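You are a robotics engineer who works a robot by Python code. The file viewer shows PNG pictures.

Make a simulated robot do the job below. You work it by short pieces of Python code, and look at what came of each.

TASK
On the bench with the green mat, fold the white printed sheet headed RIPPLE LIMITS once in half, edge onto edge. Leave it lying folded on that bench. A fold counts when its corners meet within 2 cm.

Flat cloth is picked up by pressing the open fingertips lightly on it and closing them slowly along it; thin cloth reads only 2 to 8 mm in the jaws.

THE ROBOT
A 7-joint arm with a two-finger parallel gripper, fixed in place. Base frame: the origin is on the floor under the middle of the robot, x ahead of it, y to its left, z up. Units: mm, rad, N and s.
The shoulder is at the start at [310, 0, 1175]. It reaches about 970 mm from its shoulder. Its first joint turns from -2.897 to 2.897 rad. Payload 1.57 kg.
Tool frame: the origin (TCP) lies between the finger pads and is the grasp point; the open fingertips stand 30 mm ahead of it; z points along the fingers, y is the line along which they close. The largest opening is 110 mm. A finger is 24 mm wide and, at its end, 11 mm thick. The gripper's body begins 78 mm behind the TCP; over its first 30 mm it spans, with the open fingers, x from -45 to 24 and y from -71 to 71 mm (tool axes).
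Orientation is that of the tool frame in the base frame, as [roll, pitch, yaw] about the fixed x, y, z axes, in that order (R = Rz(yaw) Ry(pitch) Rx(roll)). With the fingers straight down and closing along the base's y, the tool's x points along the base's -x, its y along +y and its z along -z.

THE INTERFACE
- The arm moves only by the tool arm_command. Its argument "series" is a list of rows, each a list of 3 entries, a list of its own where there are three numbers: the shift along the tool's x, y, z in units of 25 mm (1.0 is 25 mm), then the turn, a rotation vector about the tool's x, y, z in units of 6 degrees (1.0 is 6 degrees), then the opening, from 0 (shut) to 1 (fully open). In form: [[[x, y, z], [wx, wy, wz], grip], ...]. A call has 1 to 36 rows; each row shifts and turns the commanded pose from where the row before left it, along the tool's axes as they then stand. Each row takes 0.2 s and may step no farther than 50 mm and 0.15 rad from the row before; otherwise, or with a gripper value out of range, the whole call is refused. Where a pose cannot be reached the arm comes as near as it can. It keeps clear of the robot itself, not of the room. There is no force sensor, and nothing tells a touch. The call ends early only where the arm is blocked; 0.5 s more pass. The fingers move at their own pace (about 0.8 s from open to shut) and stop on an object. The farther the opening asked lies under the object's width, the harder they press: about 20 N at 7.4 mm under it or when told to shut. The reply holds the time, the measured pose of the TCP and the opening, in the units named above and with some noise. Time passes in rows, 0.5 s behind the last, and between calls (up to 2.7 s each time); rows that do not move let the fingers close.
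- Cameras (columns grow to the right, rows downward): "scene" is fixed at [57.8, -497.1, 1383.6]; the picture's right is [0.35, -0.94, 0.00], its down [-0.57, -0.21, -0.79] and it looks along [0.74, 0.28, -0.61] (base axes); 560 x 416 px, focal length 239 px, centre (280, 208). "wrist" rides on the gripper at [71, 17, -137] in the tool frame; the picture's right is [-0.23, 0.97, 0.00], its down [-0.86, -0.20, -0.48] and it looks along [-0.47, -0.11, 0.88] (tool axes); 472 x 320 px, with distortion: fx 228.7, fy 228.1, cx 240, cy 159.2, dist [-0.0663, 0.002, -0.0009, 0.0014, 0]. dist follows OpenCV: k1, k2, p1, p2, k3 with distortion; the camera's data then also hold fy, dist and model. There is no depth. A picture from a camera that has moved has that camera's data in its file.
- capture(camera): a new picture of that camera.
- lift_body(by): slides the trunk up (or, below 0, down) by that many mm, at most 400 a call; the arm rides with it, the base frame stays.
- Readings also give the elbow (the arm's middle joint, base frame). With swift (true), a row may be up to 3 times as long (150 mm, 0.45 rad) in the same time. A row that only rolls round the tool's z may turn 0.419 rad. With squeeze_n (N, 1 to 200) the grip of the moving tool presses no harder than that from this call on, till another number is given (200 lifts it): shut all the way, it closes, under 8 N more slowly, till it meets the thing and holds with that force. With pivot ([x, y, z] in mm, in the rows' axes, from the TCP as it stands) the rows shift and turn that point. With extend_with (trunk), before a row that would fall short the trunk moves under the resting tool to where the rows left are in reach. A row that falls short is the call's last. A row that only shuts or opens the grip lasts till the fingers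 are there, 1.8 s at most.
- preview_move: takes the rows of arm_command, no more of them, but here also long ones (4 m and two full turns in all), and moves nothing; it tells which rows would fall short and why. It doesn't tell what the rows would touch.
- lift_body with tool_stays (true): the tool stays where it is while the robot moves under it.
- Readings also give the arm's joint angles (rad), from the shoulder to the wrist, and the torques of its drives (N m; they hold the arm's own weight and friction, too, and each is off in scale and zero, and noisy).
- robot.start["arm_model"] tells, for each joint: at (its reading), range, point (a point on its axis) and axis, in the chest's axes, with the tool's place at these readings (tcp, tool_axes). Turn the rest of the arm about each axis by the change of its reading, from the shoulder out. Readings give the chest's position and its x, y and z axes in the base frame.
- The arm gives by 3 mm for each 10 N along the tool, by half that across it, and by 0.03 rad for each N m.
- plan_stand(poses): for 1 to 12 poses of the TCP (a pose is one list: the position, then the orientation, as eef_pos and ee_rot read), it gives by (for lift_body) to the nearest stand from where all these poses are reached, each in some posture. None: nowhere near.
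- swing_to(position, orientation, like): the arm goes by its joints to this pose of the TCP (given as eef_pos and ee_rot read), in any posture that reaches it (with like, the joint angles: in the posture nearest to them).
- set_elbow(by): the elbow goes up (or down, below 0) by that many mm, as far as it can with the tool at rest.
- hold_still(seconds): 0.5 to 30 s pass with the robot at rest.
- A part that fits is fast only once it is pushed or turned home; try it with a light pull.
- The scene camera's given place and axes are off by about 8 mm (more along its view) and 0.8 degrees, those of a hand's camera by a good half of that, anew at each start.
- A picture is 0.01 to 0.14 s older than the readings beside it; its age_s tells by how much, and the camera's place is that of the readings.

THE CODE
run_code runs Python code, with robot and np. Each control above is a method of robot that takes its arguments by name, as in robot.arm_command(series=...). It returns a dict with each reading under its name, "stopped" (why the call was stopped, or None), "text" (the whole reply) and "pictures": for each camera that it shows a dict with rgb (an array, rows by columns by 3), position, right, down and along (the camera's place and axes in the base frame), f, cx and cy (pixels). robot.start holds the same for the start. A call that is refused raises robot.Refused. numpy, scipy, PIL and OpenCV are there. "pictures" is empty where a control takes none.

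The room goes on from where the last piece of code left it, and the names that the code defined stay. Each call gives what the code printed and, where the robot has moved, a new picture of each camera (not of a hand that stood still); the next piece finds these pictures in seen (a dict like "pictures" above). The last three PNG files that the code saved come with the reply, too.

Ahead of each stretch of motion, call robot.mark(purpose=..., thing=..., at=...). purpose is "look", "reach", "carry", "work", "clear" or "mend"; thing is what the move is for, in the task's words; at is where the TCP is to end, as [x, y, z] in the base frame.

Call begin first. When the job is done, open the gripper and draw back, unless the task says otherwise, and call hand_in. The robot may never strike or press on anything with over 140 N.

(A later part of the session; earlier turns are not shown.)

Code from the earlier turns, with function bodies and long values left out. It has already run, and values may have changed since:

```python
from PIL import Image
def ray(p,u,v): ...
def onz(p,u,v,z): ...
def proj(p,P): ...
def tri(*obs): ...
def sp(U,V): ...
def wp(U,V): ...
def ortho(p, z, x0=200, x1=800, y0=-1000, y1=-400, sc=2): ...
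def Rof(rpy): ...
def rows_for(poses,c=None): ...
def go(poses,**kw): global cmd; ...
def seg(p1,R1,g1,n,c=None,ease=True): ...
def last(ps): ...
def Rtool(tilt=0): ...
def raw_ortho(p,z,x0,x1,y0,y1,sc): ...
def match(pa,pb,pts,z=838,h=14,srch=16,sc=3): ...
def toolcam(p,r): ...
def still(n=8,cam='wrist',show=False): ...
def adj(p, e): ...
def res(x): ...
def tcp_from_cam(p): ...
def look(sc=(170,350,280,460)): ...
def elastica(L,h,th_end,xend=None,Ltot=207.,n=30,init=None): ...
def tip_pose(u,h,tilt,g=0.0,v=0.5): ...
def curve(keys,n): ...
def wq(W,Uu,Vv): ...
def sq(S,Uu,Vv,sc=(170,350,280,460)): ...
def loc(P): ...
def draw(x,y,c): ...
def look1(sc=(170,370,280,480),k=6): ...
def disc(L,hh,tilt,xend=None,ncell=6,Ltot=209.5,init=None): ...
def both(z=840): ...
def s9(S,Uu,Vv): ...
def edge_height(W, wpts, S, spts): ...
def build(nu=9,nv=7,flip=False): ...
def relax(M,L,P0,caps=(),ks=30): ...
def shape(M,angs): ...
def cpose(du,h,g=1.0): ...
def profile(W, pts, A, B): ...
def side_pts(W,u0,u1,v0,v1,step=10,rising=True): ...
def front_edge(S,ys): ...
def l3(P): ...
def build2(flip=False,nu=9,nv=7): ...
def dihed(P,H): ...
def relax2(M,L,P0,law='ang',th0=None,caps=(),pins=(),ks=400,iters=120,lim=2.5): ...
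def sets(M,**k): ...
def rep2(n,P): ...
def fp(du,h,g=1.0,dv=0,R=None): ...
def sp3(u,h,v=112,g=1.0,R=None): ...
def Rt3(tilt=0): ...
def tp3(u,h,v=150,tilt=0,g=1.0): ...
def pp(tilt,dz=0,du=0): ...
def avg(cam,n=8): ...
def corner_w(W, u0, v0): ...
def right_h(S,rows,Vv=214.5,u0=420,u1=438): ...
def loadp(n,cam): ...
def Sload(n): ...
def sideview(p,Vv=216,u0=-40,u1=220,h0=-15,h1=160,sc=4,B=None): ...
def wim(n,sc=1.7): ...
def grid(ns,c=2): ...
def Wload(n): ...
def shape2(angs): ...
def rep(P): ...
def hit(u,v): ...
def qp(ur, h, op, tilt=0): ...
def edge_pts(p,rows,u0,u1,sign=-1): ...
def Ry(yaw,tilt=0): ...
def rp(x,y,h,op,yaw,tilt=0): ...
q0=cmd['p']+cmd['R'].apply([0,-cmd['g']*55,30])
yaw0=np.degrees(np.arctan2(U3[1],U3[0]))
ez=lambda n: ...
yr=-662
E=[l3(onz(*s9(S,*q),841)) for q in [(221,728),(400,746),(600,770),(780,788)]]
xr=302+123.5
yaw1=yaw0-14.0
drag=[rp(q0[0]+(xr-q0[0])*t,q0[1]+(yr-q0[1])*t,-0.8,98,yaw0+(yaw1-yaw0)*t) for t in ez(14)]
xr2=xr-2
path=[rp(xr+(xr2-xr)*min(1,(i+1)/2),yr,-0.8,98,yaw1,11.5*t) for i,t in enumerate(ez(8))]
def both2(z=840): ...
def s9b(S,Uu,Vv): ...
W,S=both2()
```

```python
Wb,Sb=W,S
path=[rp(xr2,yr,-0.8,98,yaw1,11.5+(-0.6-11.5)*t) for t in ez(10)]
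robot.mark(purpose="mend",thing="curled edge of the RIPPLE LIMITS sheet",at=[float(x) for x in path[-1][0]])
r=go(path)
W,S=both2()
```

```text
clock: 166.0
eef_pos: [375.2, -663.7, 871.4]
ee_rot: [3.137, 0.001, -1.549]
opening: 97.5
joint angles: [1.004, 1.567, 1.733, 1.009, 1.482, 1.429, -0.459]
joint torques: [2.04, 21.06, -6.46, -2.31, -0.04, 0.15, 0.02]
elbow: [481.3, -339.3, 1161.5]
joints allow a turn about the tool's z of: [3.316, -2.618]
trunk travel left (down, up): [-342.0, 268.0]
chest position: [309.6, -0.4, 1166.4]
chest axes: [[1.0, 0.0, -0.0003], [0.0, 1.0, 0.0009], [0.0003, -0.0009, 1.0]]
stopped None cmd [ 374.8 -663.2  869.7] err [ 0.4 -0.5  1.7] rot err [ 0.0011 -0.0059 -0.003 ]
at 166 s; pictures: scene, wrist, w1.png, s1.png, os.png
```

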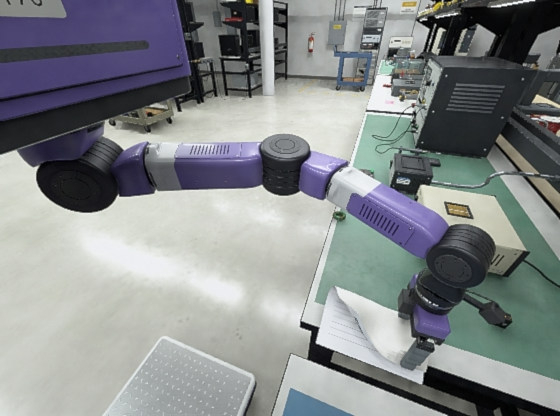

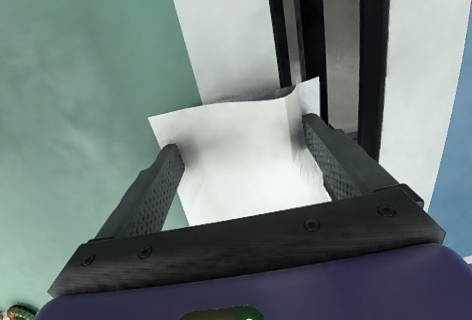

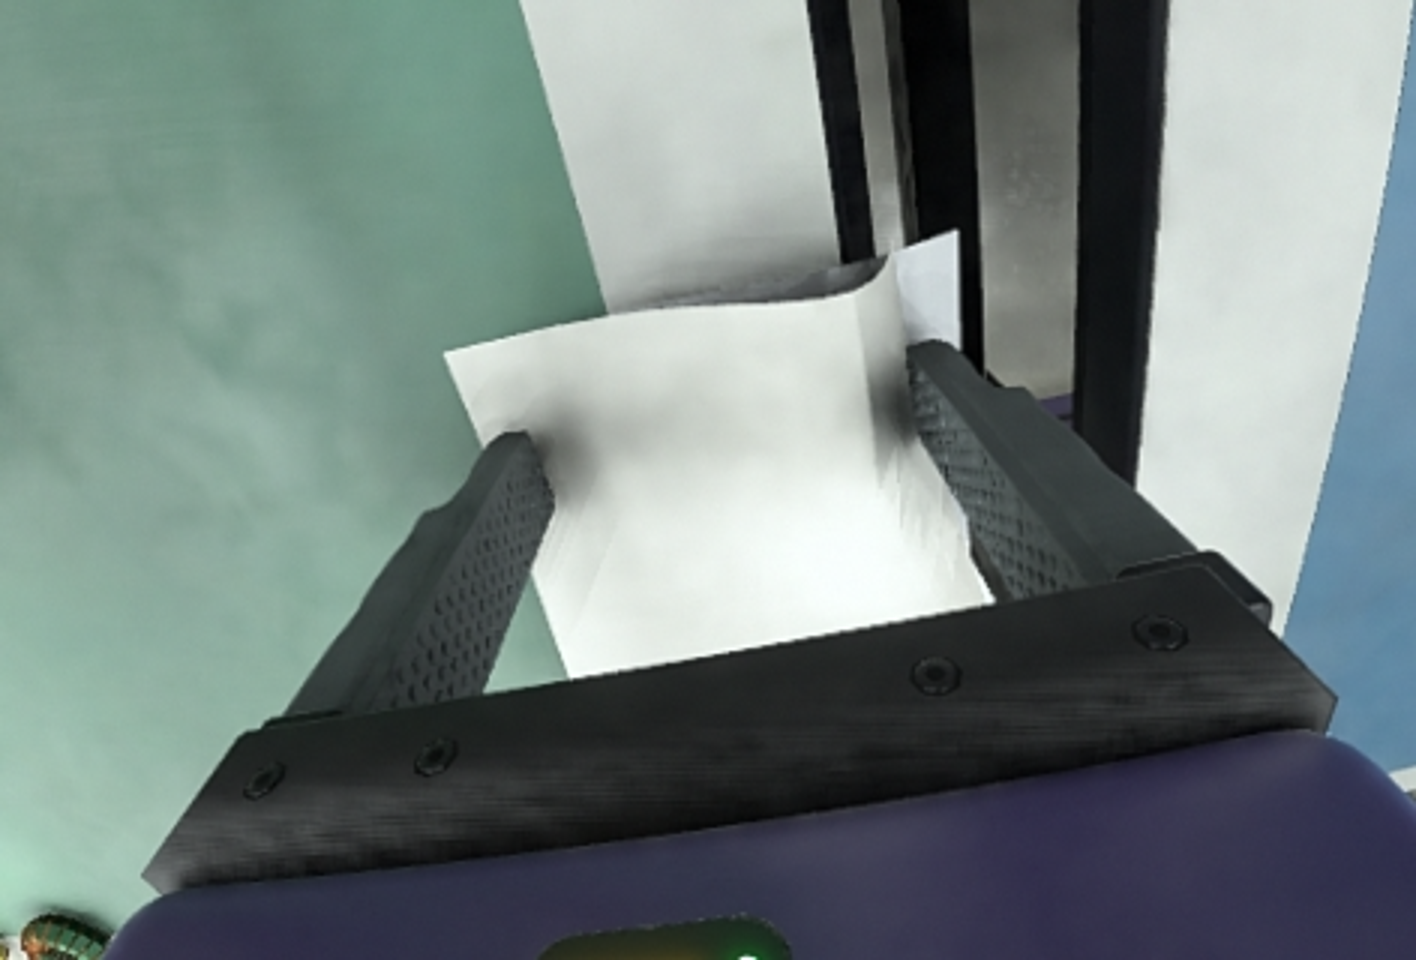

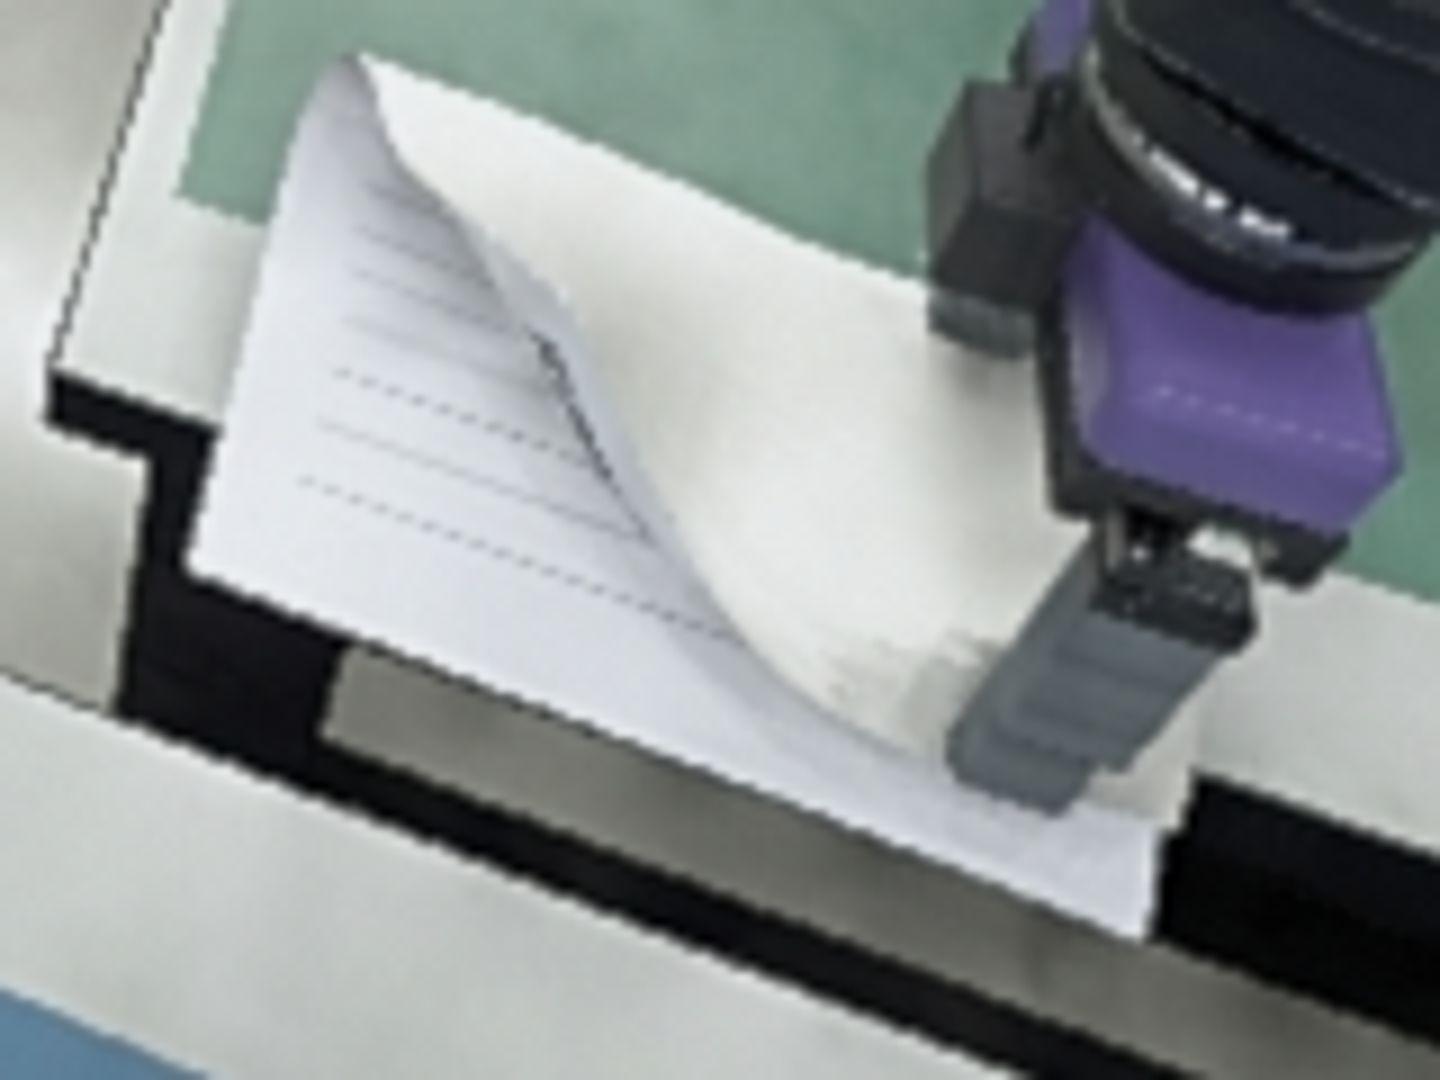

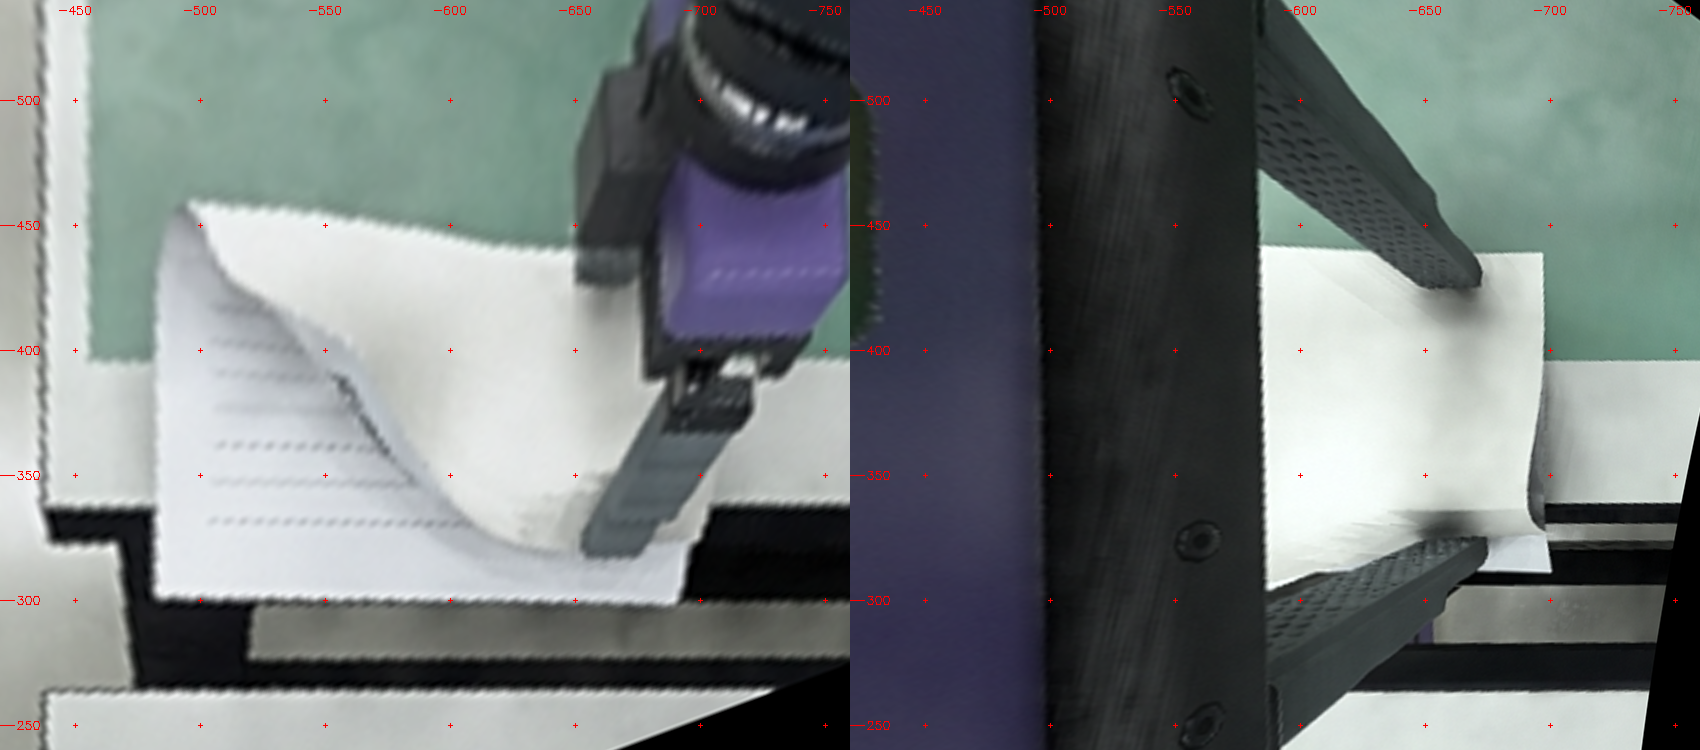

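```python
W=avg('wrist');S=avg('scene')
Image.fromarray(W['rgb'][65:205,250:350]).resize((100*8,140*8),Image.BICUBIC).save('a.png')
Image.fromarray(np.clip((S['rgb'][340:392,380:440].astype(float)-110)*1.8,0,255).astype(np.uint8)).resize((60*20,52*20),Image.BICUBIC).save('b.png')
t=tri(wq(W,959,229),s9b(S,1140,941));print('lower right corner',t[0].round(1),t[1])
t=tri(wq(W,890,252),s9b(S,1175,832));print('top right corner',t[0].round(1),t[1])
for q in [(890,252),(875,280),(850,293),(800,302),(700,306),(620,313),(530,331),(444,352)]:
    o,r_=ray(*wq(W,*q));P=o+r_*(-698.5-o[1])/r_[1];print(q,P.round(1))
print(W['position'])
```

```text
lower right corner [ 305.8 -696.4  823. ] [0.4, 0.4]
top right corner [ 325.6 -698.8  837.3] [1.6, 1.6]
(890, 252) [ 327.5 -698.5  841.3]
(875, 280) [ 335.7 -698.5  863.4]
(850, 293) [ 342.  -698.5  869.4]
(800, 302) [ 351.9 -698.5  868.7]
(700, 306) [ 372.5 -698.5  855.5]
(620, 313) [ 391.7 -698.5  846.4]
(530, 331) [ 414.2 -698.5  844.9]
(444, 352) [ 435.6 -698.5  846.9]
[ 362.07138673 -735.54799201 1004.72517058]
at 166 s; pictures: a.png, b.png
```

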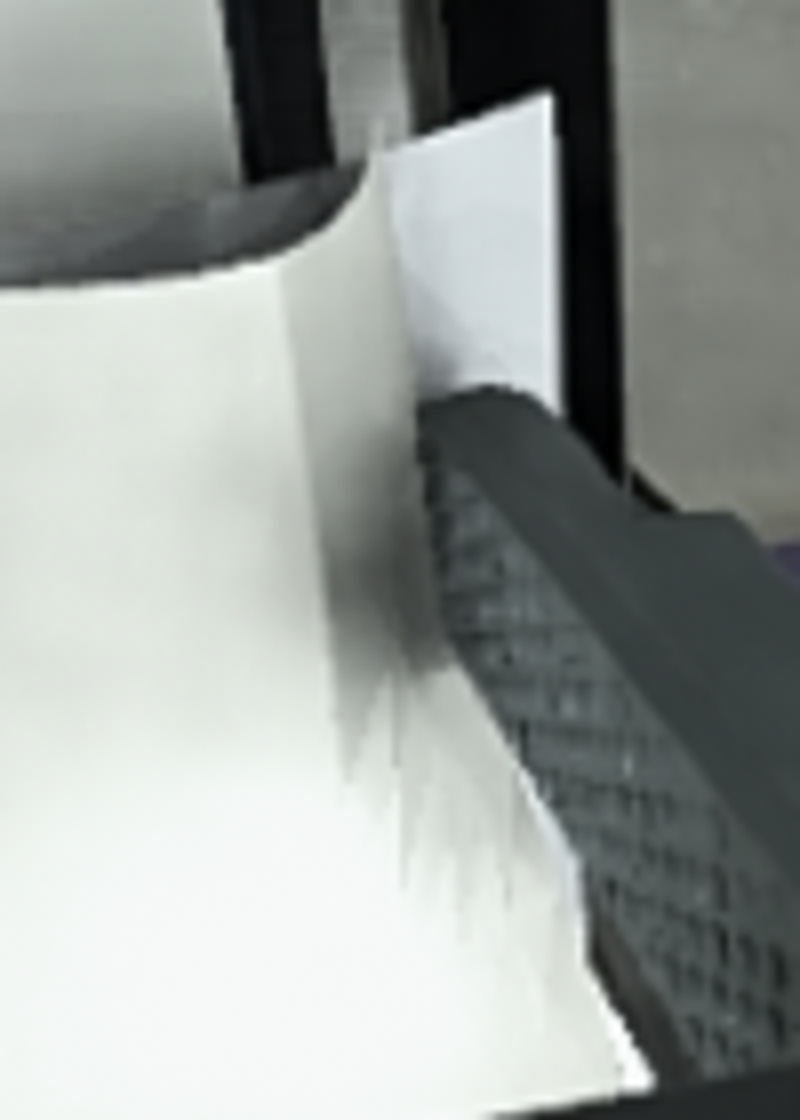

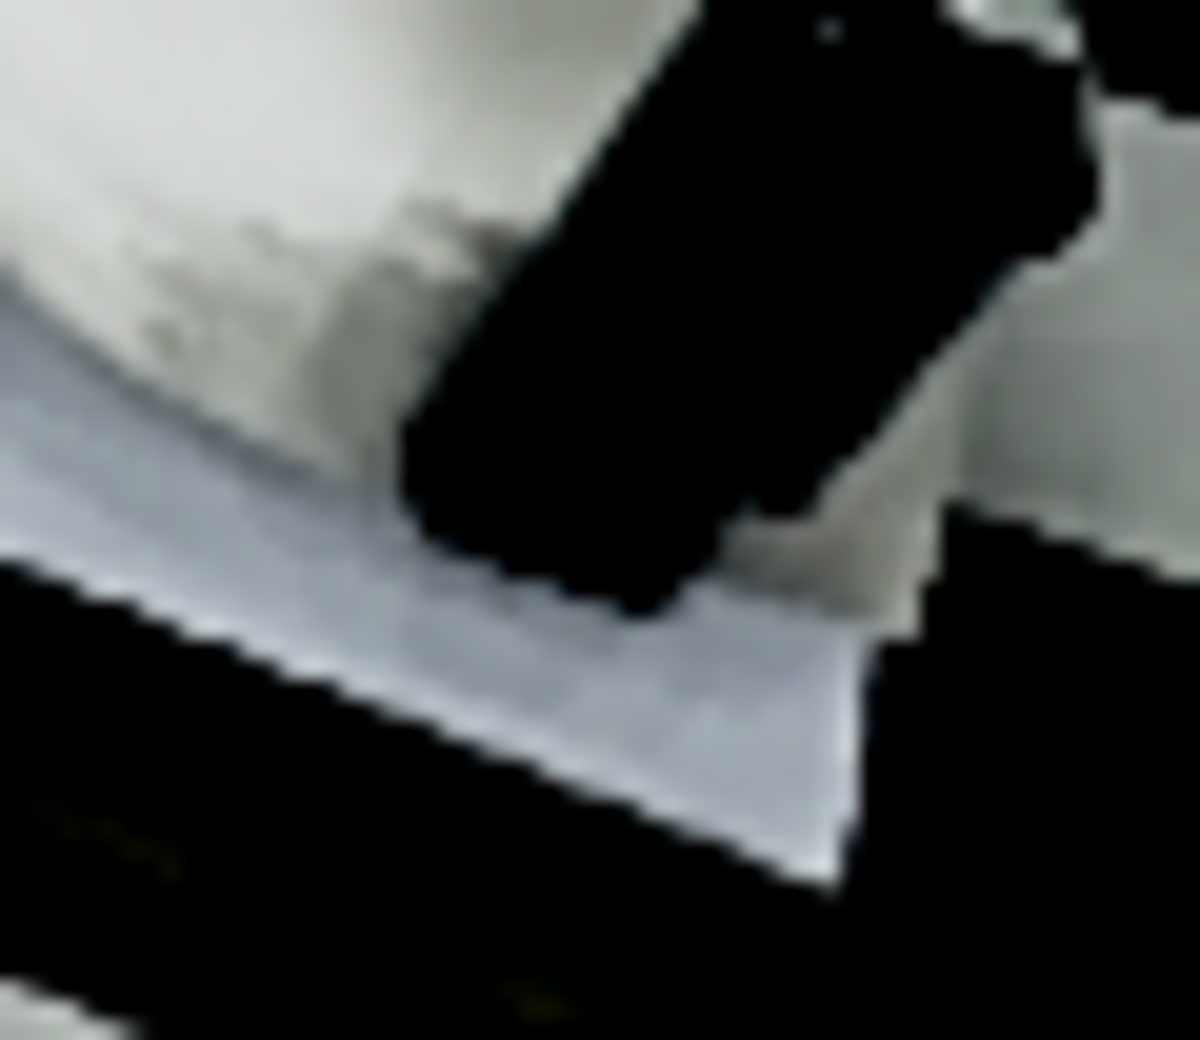

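```python
path=[rp(xr2,yr,-0.8,o,yaw1,t) for o,t in ((102,-0.6),(106,-0.8),(110,-1.2),(110,-2.2),(110,-3))]
robot.mark(purpose="mend",thing="caught edge of the RIPPLE LIMITS sheet",at=[float(x) for x in path[-1][0]])
r=go(path)
W,S=both2()
```

```text
clock: 167.4
eef_pos: [371.3, -663.8, 874.6]
ee_rot: [3.103, 0.001, -1.548]
opening: 109.2
joint angles: [1.0, 1.562, 1.717, 1.005, 1.464, 1.426, -0.447]
joint torques: [2.58, 21.55, -7.41, -1.81, -0.28, -0.05, 0.08]
elbow: [483.7, -340.7, 1157.7]
joints allow a turn about the tool's z of: [3.316, -2.618]
trunk travel left (down, up): [-342.0, 268.0]
chest position: [309.6, -0.3, 1166.4]
chest axes: [[1.0, 0.0, -0.0004], [0.0, 1.0, 0.0009], [0.0004, -0.0009, 1.0]]
stopped None cmd [ 370.2 -663.3  872. ] err [ 1.1 -0.5  2.6] rot err [ 0.0013 -0.0137 -0.002 ]
at 167 s; pictures: scene, wrist, w1.png, s1.png, os.png
```

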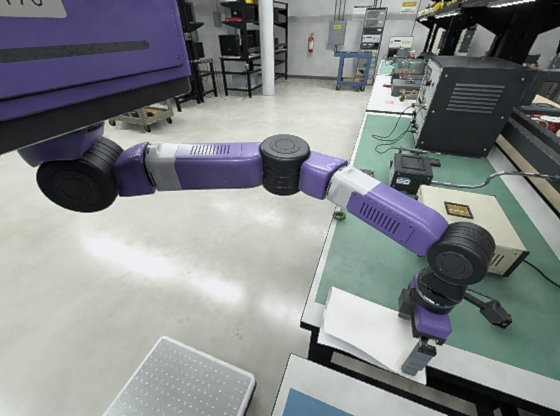

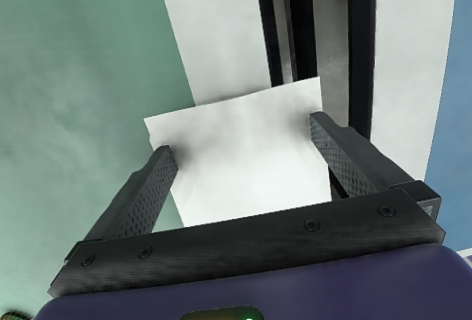

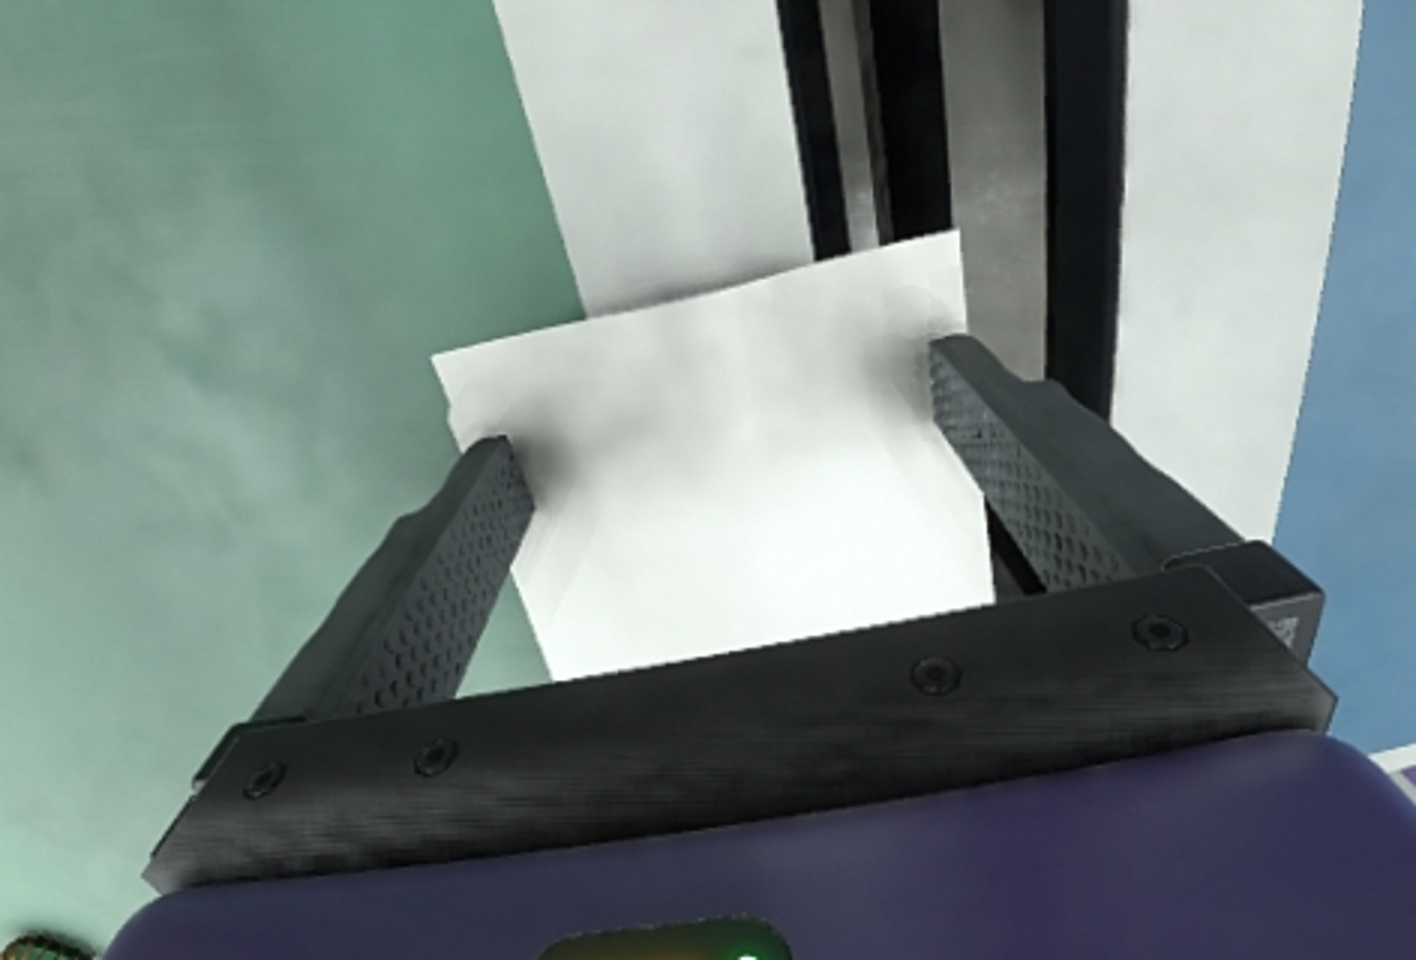

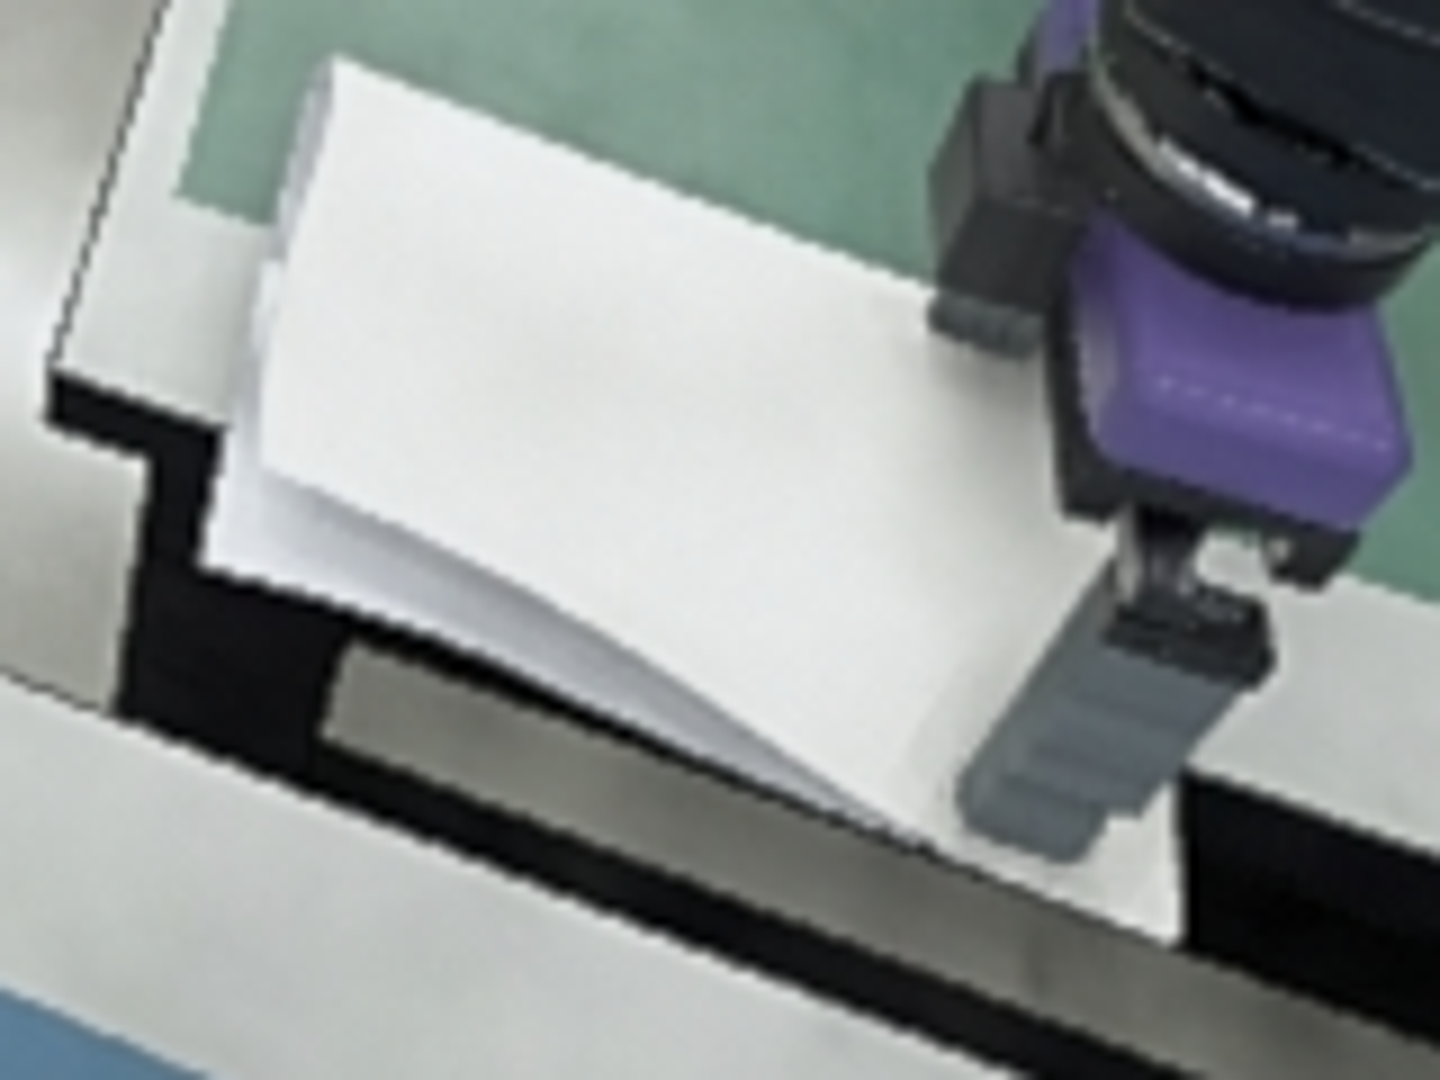

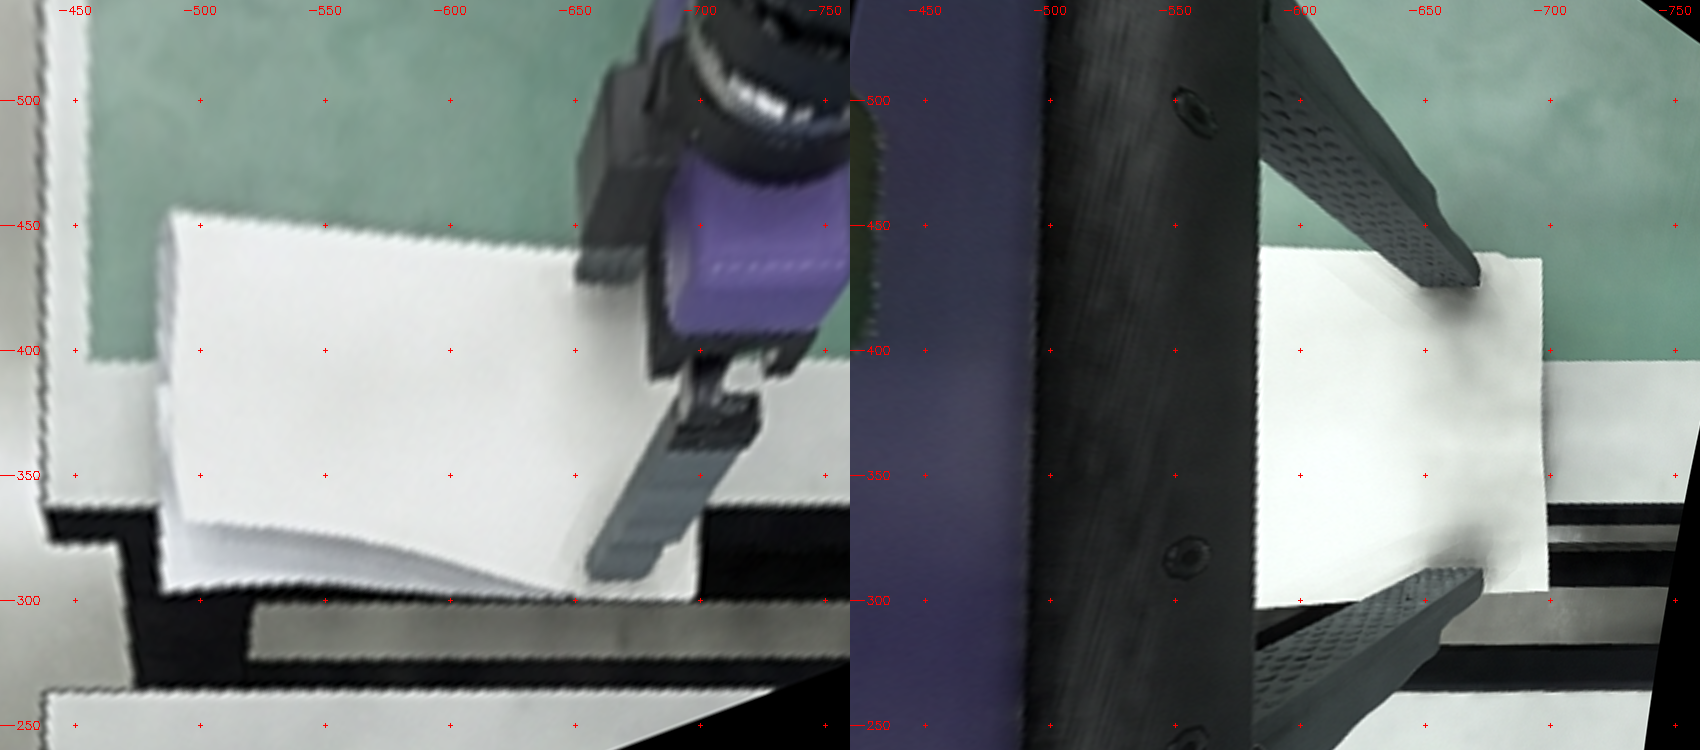

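```python
W,S=both2()
t=tri(wq(W,959,229),s9b(S,1182,946));print('top right corner',t[0].round(1),t[1])
for z in (840,860,880,890): print('top left',z,onz(*s9b(S,263,468),z).round(1),'lower left',onz(*s9b(S,199,564),z-0).round(1))
```

```text
top right corner [ 302.3 -698.9  836.9] [0.6, 0.6]
top left 840 [ 331.2 -494.2  840. ] lower left [ 303.4 -484.7  840. ]
top left 860 [ 321.1 -494.3  860. ] lower left [ 294.3 -485.1  860. ]
top left 880 [ 311.  -494.3  880. ] lower left [ 285.2 -485.5  880. ]
top left 890 [ 306.  -494.4  890. ] lower left [ 280.7 -485.7  890. ]
at 167 s; pictures: w1.png, s1.png, os.png
```

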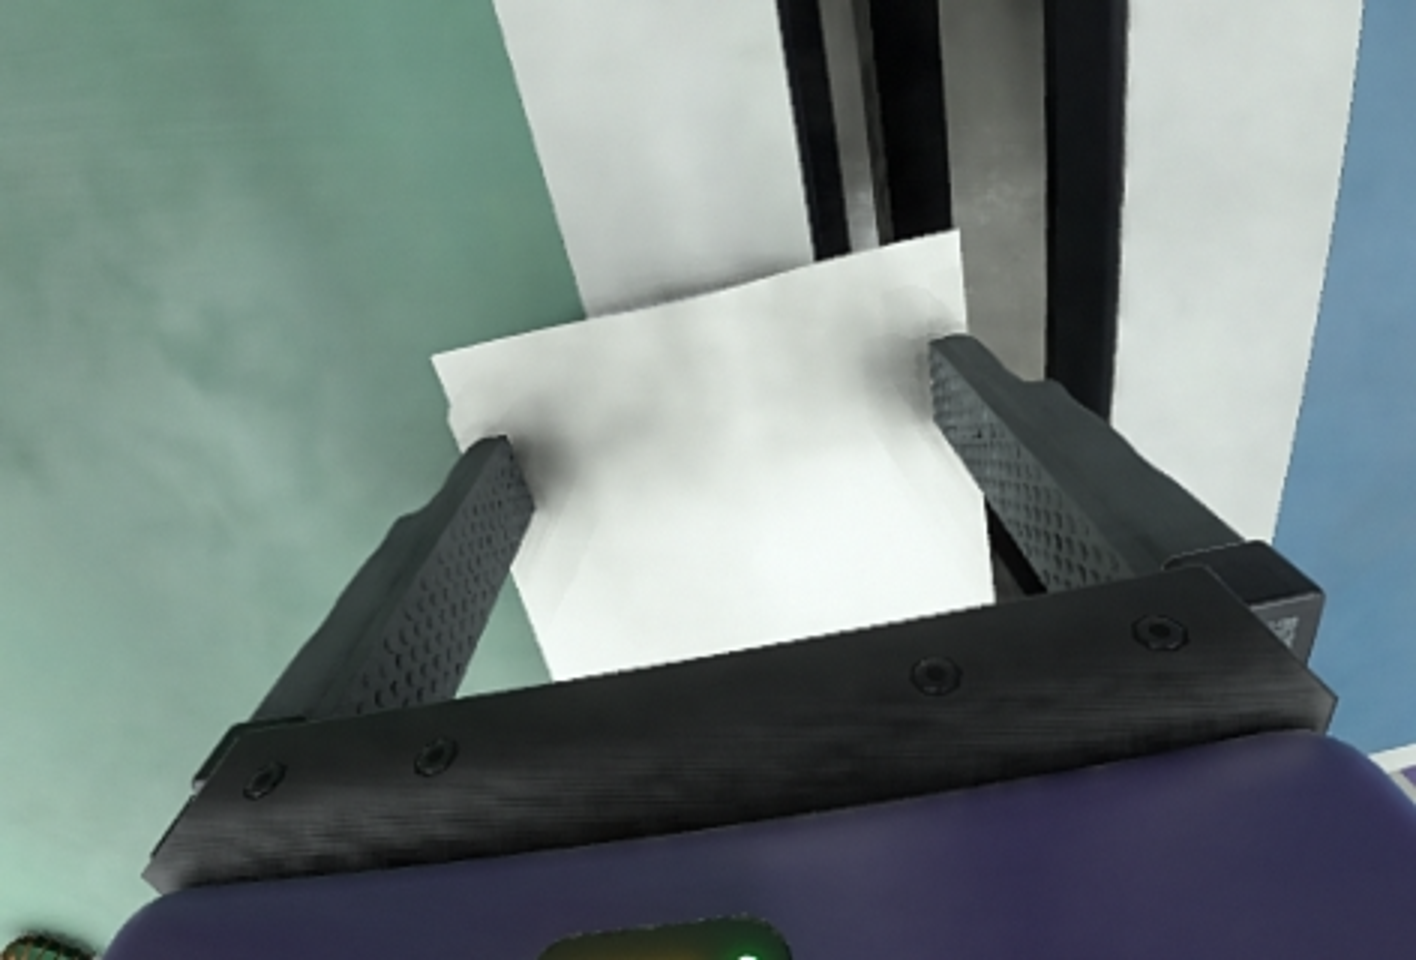

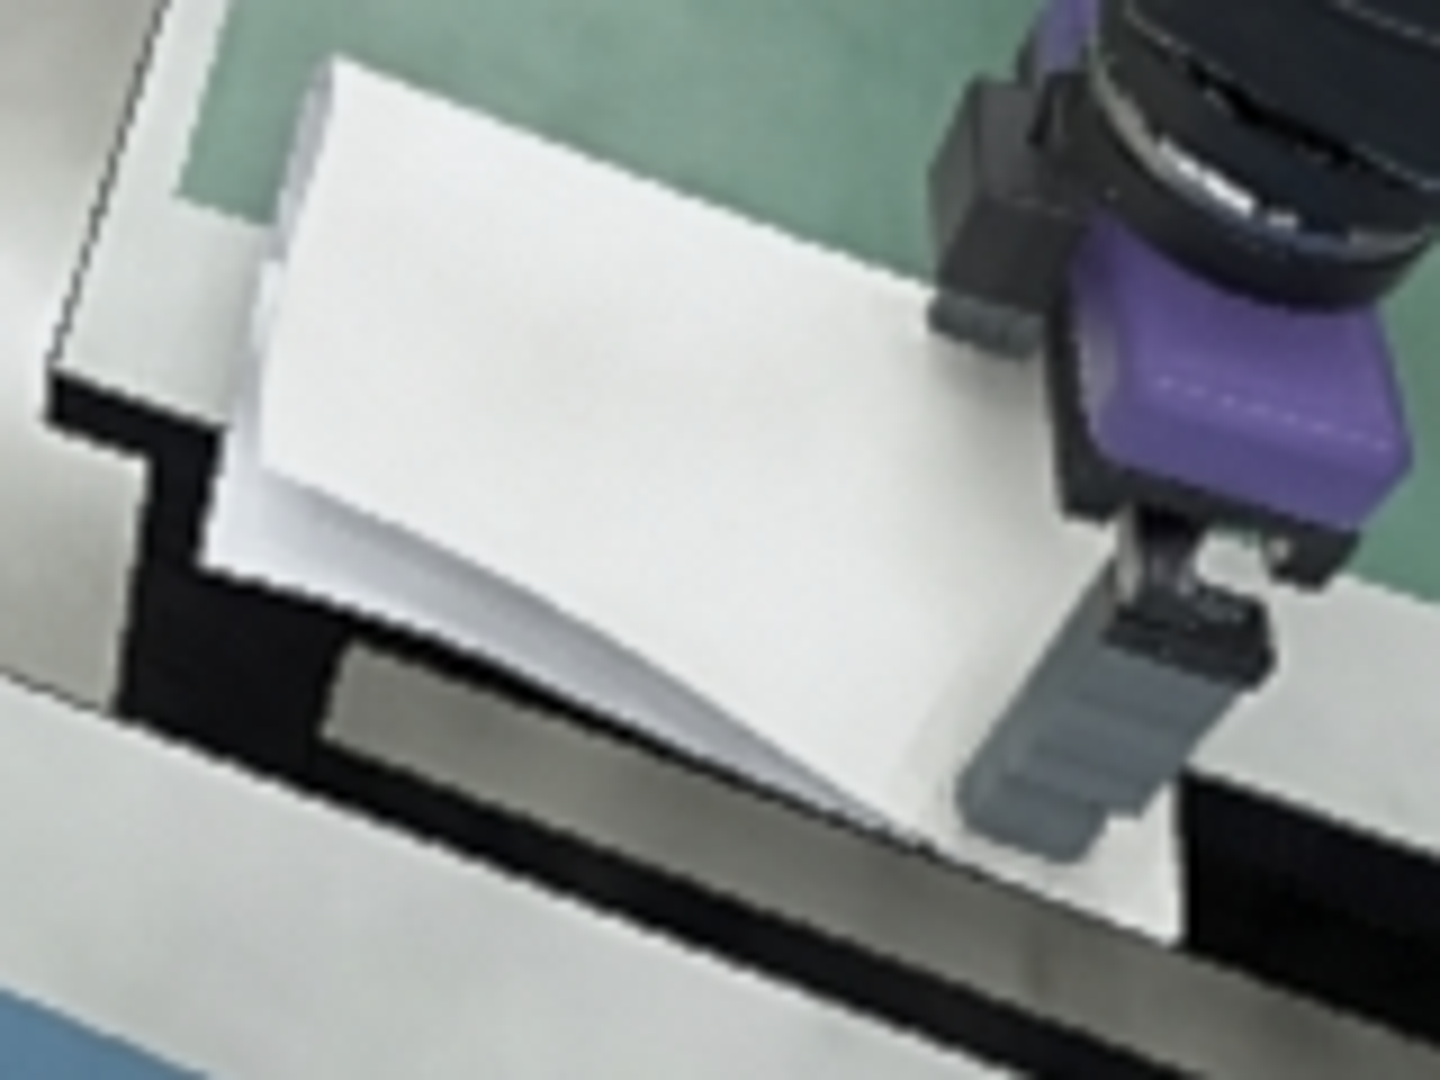

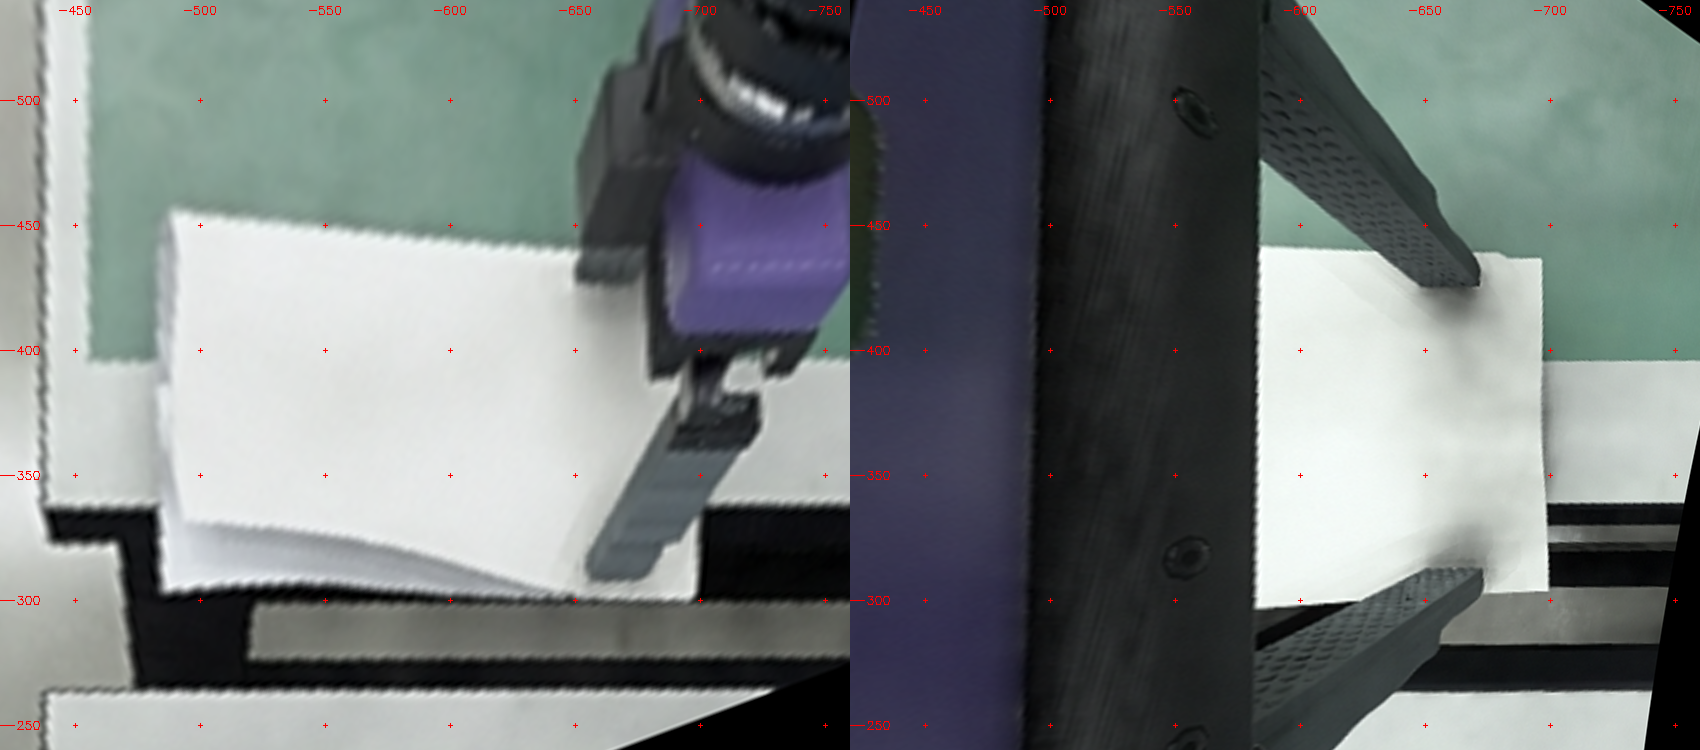

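```python
import scipy.linalg as sla, time
W167,S167=avg('wrist'),avg('scene')
class Sheet:
    def __init__(s,diag=0,nu=9,nv=7,L=62.,ty=70.,cap=85.,law='ang',ks=2.0):
        s.nu,s.nv=nu,nv;a=279.4/(nu-1);b=215.9/(nv-1);s.a,s.b=a,b
        X=np.array([[i*a,-j*b,0] for i in range(nu) for j in range(nv)],float);s.X=X;T=[]
        for i in range(nu-1):
            for j in range(nv-1):
                p,q,r,t=i*nv+j,(i+1)*nv+j,(i+1)*nv+j+1,i*nv+j+1
                dg=diag if diag<2 else (i+j+diag)%2
                T+= [(p,r,q),(p,t,r)] if dg==0 else [(p,t,q),(q,t,r)]
        s.T=np.array(T);E={}
        for t in T:
            for k in range(3): E[(t[k],t[(k+1)%3])]=t[(k+2)%3]
        ed=sorted({tuple(sorted(e)) for e in E});s.ed=np.array(ed);s.l0=np.linalg.norm(X[s.ed[:,0]]-X[s.ed[:,1]],axis=1)
        s.H=np.array([(u,v,E[(u,v)],E[(v,u)]) for u,v in ed if (u,v) in E and (v,u) in E])
        le=np.linalg.norm(X[s.H[:,0]]-X[s.H[:,1]],axis=1);s.w=le**2/(a*b)
        i0,i1=s.H[:,0]//nv,s.H[:,1]//nv;s.row=np.where(i0==i1,i0,-1);s.col=np.minimum(s.H[:,0]%nv,s.H[:,1]%nv);s.i0=np.minimum(i0,i1)
        s.isd=(i0!=i1)&(s.H[:,0]%nv!=s.H[:,1]%nv)
        n=nu*nv;s.n=n;s.wt=0.047/n;s.kb=0.047/(279.4*215.9)*L**3;s.ks=ks;s.ty=np.radians(ty);s.cap=np.radians(cap);s.law=law
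        B=list(np.eye(n))
        for u,v in ed:
            for t in np.arange(1,8)/8: r=np.zeros(n);r[u]=1-t;r[v]=t;B.append(r)
        for t in T:
            for w in ((1,1,1),(2,1,1),(1,2,1),(1,1,2)): r=np.zeros(n);r[list(t)]=np.array(w)/sum(w);B.append(r)
        s.B=np.array(B);s.isn=np.arange(len(B))<n;m=(s.B@X)[:,0]
        s.set_layers(1)
        s.t0=np.zeros(len(s.H));s.P=X.copy();s.th=np.zeros(len(s.H));s.lag=None;s.xe=-1e4;s.mu=(0.17,0.4,1.0)
    def set_layers(s,sg):
        m=(s.B@s.X)[:,0];f=np.clip(sg*(m-139.7)/s.a,-1,1);s.rb=0.9+1.8*np.clip(f,0,1);s.rf=0.9+1.8*np.clip(-f,0,1);s.top=f>0
    def ang(s,P,grad=True):
        x0,x1,x2,x3=[P[s.H[:,k]] for k in range(4)];e=x1-x0;le=np.linalg.norm(e,axis=1);eh=e/le[:,None]
        n1=np.cross(e,x2-x0);n2=np.cross(x3-x0,e);a1=np.linalg.norm(n1,axis=1);a2=np.linalg.norm(n2,axis=1);n1/=a1[:,None];n2/=a2[:,None]
        th=np.arctan2((np.cross(n2,n1)*eh).sum(1),(n1*n2).sum(1));th=s.th+(th-s.th+np.pi)%(2*np.pi)-np.pi
        if not grad: return th
        g2=n1*(le/a1)[:,None];g3=n2*(le/a2)[:,None];t2=(((x2-x0)*eh).sum(1)/le)[:,None];t3=(((x3-x0)*eh).sum(1)/le)[:,None]
        return th,(-(1-t2)*g2-(1-t3)*g3,-t2*g2-t3*g3,g2,g3)
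    def contacts(s,P,F):
        Q=s.B@P;out=[]
        idx=np.where((s.isn|(Q[:,0]<s.xe+8))&(Q[:,2]<4))[0];q=Q[idx];dx=s.xe-q[:,0];dz=q[:,2]
        o=np.hypot(np.maximum(dx,0),np.maximum(dz,0));d=o+np.minimum(np.maximum(dx,dz),0)-s.rb[idx]
        N=np.where((o>1e-9)[:,None],np.c_[-np.maximum(dx,0),0*dx,np.maximum(dz,0)]/np.maximum(o,1e-9)[:,None],np.where((dx>dz)[:,None],[-1.,0,0],[0,0,1.]))
        m=d<0;out.append((idx[m],d[m],N[m],-1))
        for k,(c,R) in enumerate(F):
            l=(Q-c)@R;hh=np.array([10.5,4.,48.5]);idx=np.where((np.abs(l)<hh+4.5).all(1))[0];l=l[idx];qq=np.abs(l)-hh
            o=np.linalg.norm(np.maximum(qq,0),axis=1);d=o+np.minimum(qq.max(1),0)-1.5-s.rf[idx] if len(idx) else np.zeros(0)
            N=np.where((o>1e-9)[:,None],np.maximum(qq,0)/np.maximum(o,1e-9)[:,None],np.eye(3)[qq.argmax(1)] if len(idx) else np.zeros((0,3)))*np.sign(l)
            m=d<0;out.append((idx[m],d[m],N[m]@R.T,k))
        return out
    def f(s,P,F,P0,fr,c,hess):
        n=s.n;kc=0.15
        dd=P[s.ed[:,0]]-P[s.ed[:,1]];l=np.linalg.norm(dd,axis=1);st=l-s.l0
        r=s.ang(P,hess);th=r[0] if hess else r;d=th-s.t0;kw=s.kb*s.w
        Eb,dE=(.5*d*d,d) if s.law=='ang' else (1-np.cos(d),np.sin(d))
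        ov=np.maximum(np.abs(th)-3.09,0)
        e=.5*s.ks*st@st+kw@Eb+.5*200*ov@ov+s.wt*P[:,2].sum()+.5*c*((P-P0)**2).sum()
        C=s.contacts(P,F);ci=np.concatenate([x[0] for x in C]);cd=np.concatenate([x[1] for x in C]);cn=np.vstack([x[2] for x in C]);e+=.5*kc*cd@cd
        if fr is not None:
            Bf,lam,Nf,tg=fr;u=Bf@P-tg;u-=Nf*(u*Nf).sum(1)[:,None];un=np.sqrt((u*u).sum(1)+0.01**2);e+=lam@un
        if not hess: return e
        g=c*(P-P0);g[:,2]+=s.wt;g=g.ravel()
        Js=np.zeros((len(l),n,3));ar=np.arange(len(l));uh=dd/l[:,None];Js[ar,s.ed[:,0]]=uh;Js[ar,s.ed[:,1]]=-uh;Js=Js.reshape(len(l),-1)
        Jb=np.zeros((len(d),n,3));ar=np.arange(len(d))
        for k in range(4): Jb[ar,s.H[:,k]]=r[1][k]
        Jb=Jb.reshape(len(d),-1);Jc=(s.B[ci][:,:,None]*cn[:,None,:]).reshape(len(ci),3*n)
        g=g+Js.T@(s.ks*st)+Jb.T@(kw*dE+200*ov*np.sign(th))+Jc.T@(kc*cd)
        Hh=s.ks*Js.T@Js+(Jb.T*(kw+200*(ov>0)))@Jb+kc*Jc.T@Jc
        Lp=np.zeros((n,n));tn=s.ks*np.maximum(st,0)/l;np.add.at(Lp,(s.ed[:,0],s.ed[:,0]),tn);np.add.at(Lp,(s.ed[:,1],s.ed[:,1]),tn);Lp[s.ed[:,0],s.ed[:,1]]-=tn;Lp[s.ed[:,1],s.ed[:,0]]-=tn
        Lp+=c*np.eye(n)
        if fr is not None:
            wv=lam/un;g+=(Bf.T@(u*wv[:,None])).ravel();Lp+=(Bf.T*wv)@Bf;Jn=(Bf[:,:,None]*Nf[:,None,:]).reshape(len(lam),3*n);Hh-=(Jn.T*wv)@Jn
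        Hh+=np.kron(Lp,np.eye(3));return e,g,Hh
    def step(s,F=(),F0=None,c=1.5e-4,its=14):
        P0=s.P.copy();P=P0.copy();fr=None;F0=F if F0 is None else F0
        if s.lag is not None and sum(len(x[0]) for x in s.lag):
            Bs,ls,Ns,ts=[],[],[],[]
            for idx,d,N,k in s.lag:
                if k>=len(F): continue
                q=s.B[idx]@P0
                if k>=0: q=((q-F0[k][0])@F0[k][1])@F[k][1].T+F[k][0];mu=np.where(s.top[idx],s.mu[2],s.mu[1])
                else: mu=np.where(s.top[idx],s.mu[1],s.mu[0])
                Bs.append(s.B[idx]);ls.append(-0.15*d*mu);Ns.append(N);ts.append(q)
            fr=(np.vstack(Bs),np.concatenate(ls),np.vstack(Ns),np.vstack(ts))
        for it in range(its):
            e,g,Hh=s.f(P,F,P0,fr,c,True)
            dx=-np.linalg.solve(Hh,g).reshape(-1,3);mx=np.abs(dx).max();t=min(1,3/mx)
            for k in range(8):
                if s.f(P+t*dx,F,P0,fr,c,False)<e: break
                t*=0.4
            P=P+t*dx
            if mx<0.02: break
        s.P=P;s.th=s.ang(P,False);s.lag=s.contacts(P,F)
        d=s.th-s.t0;s.t0=np.clip(s.t0+np.sign(d)*np.maximum(np.abs(d)-s.ty,0),-s.cap,s.cap)
        return np.abs(P-P0).max()
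    def settle(s,F=(),n=60,c=3e-5,tol=0.05):
        for i in range(n):
            if s.step(F,c=c)<tol and i>2: break
        return i
    def G(s): return s.P.reshape(s.nu,s.nv,3)
    def init(s,angs,x0=0,y0=0):
        t=np.radians(angs);x=np.r_[0,np.cumsum(np.cos(t))*s.a];z=np.r_[0,np.cumsum(np.sin(t))*s.a]
        s.P=np.array([[x0+x[i],y0-j*s.b,max(z[i]+0.9,2.7 if i>4 else 0.9)] for i in range(s.nu) for j in range(s.nv)])
        s.th[:]=0
        for i in range(1,s.nu-1): s.th[s.row==i]=t[i]-t[i-1]
        s.th=s.ang(s.P,False);s.lag=None
    def sets(s,**k):
        for nme,v in k.items():
            m=s.row==int(nme[1:]);s.t0[m]=np.radians(v)[s.col[m]] if np.ndim(v) else np.radians(v)
    def rep(s):
        P=s.G();o=P[0,-1];t=' '.join(f'({q[0]-o[0]:.0f},{q[2]:.0f})' for q in P[2:,-1])
        return f"L {(P[-1,0]-P[0,0]).round(0)} {np.linalg.norm(P[-1,0]-P[0,0]):.1f} R {(P[-1,-1]-P[0,-1]).round(0)} {np.linalg.norm(P[-1,-1]-P[0,-1]):.1f} edge {P[-1,:,2].round(0)} | {t}"
sh=Sheet();sh.P=sh.X+np.random.randn(63,3);th,G=sh.ang(sh.P);dP=1e-5*np.random.randn(63,3)
print(np.abs((sh.ang(sh.P+dP,False)-th)-sum((G[k]*dP[sh.H[:,k]]).sum(1) for k in range(4))).max(),np.abs(sh.ang(sh.P+dP,False)-th).max())
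sh=Sheet();sh.init([0,0,5,55,180,195,205,190]);print([np.degrees(sh.th[sh.row==i]).round(0)[0] for i in range(1,8)])
sh.sets(r4=85,r3=30,r7=-25);t0=time.time();print(sh.settle(),sh.rep(),time.time()-t0)
```

```text
1.7093766170588894e-12 1.8504605674429797e-06
[np.float64(0.0), np.float64(5.0), np.float64(50.0), np.float64(125.0), np.float64(15.0), np.float64(10.0), np.float64(-15.0)]
3 L [-15.  -7.   2.] 16.6 R [-3. -7.  2.] 8.1 edge [3. 3. 3. 3. 3. 3. 3.] | (70,1) (105,1) (131,23) (97,28) (63,17) (32,3) (-3,3) 0.15824246406555176
at 167 s; pictures: none, as the robot has not moved
```

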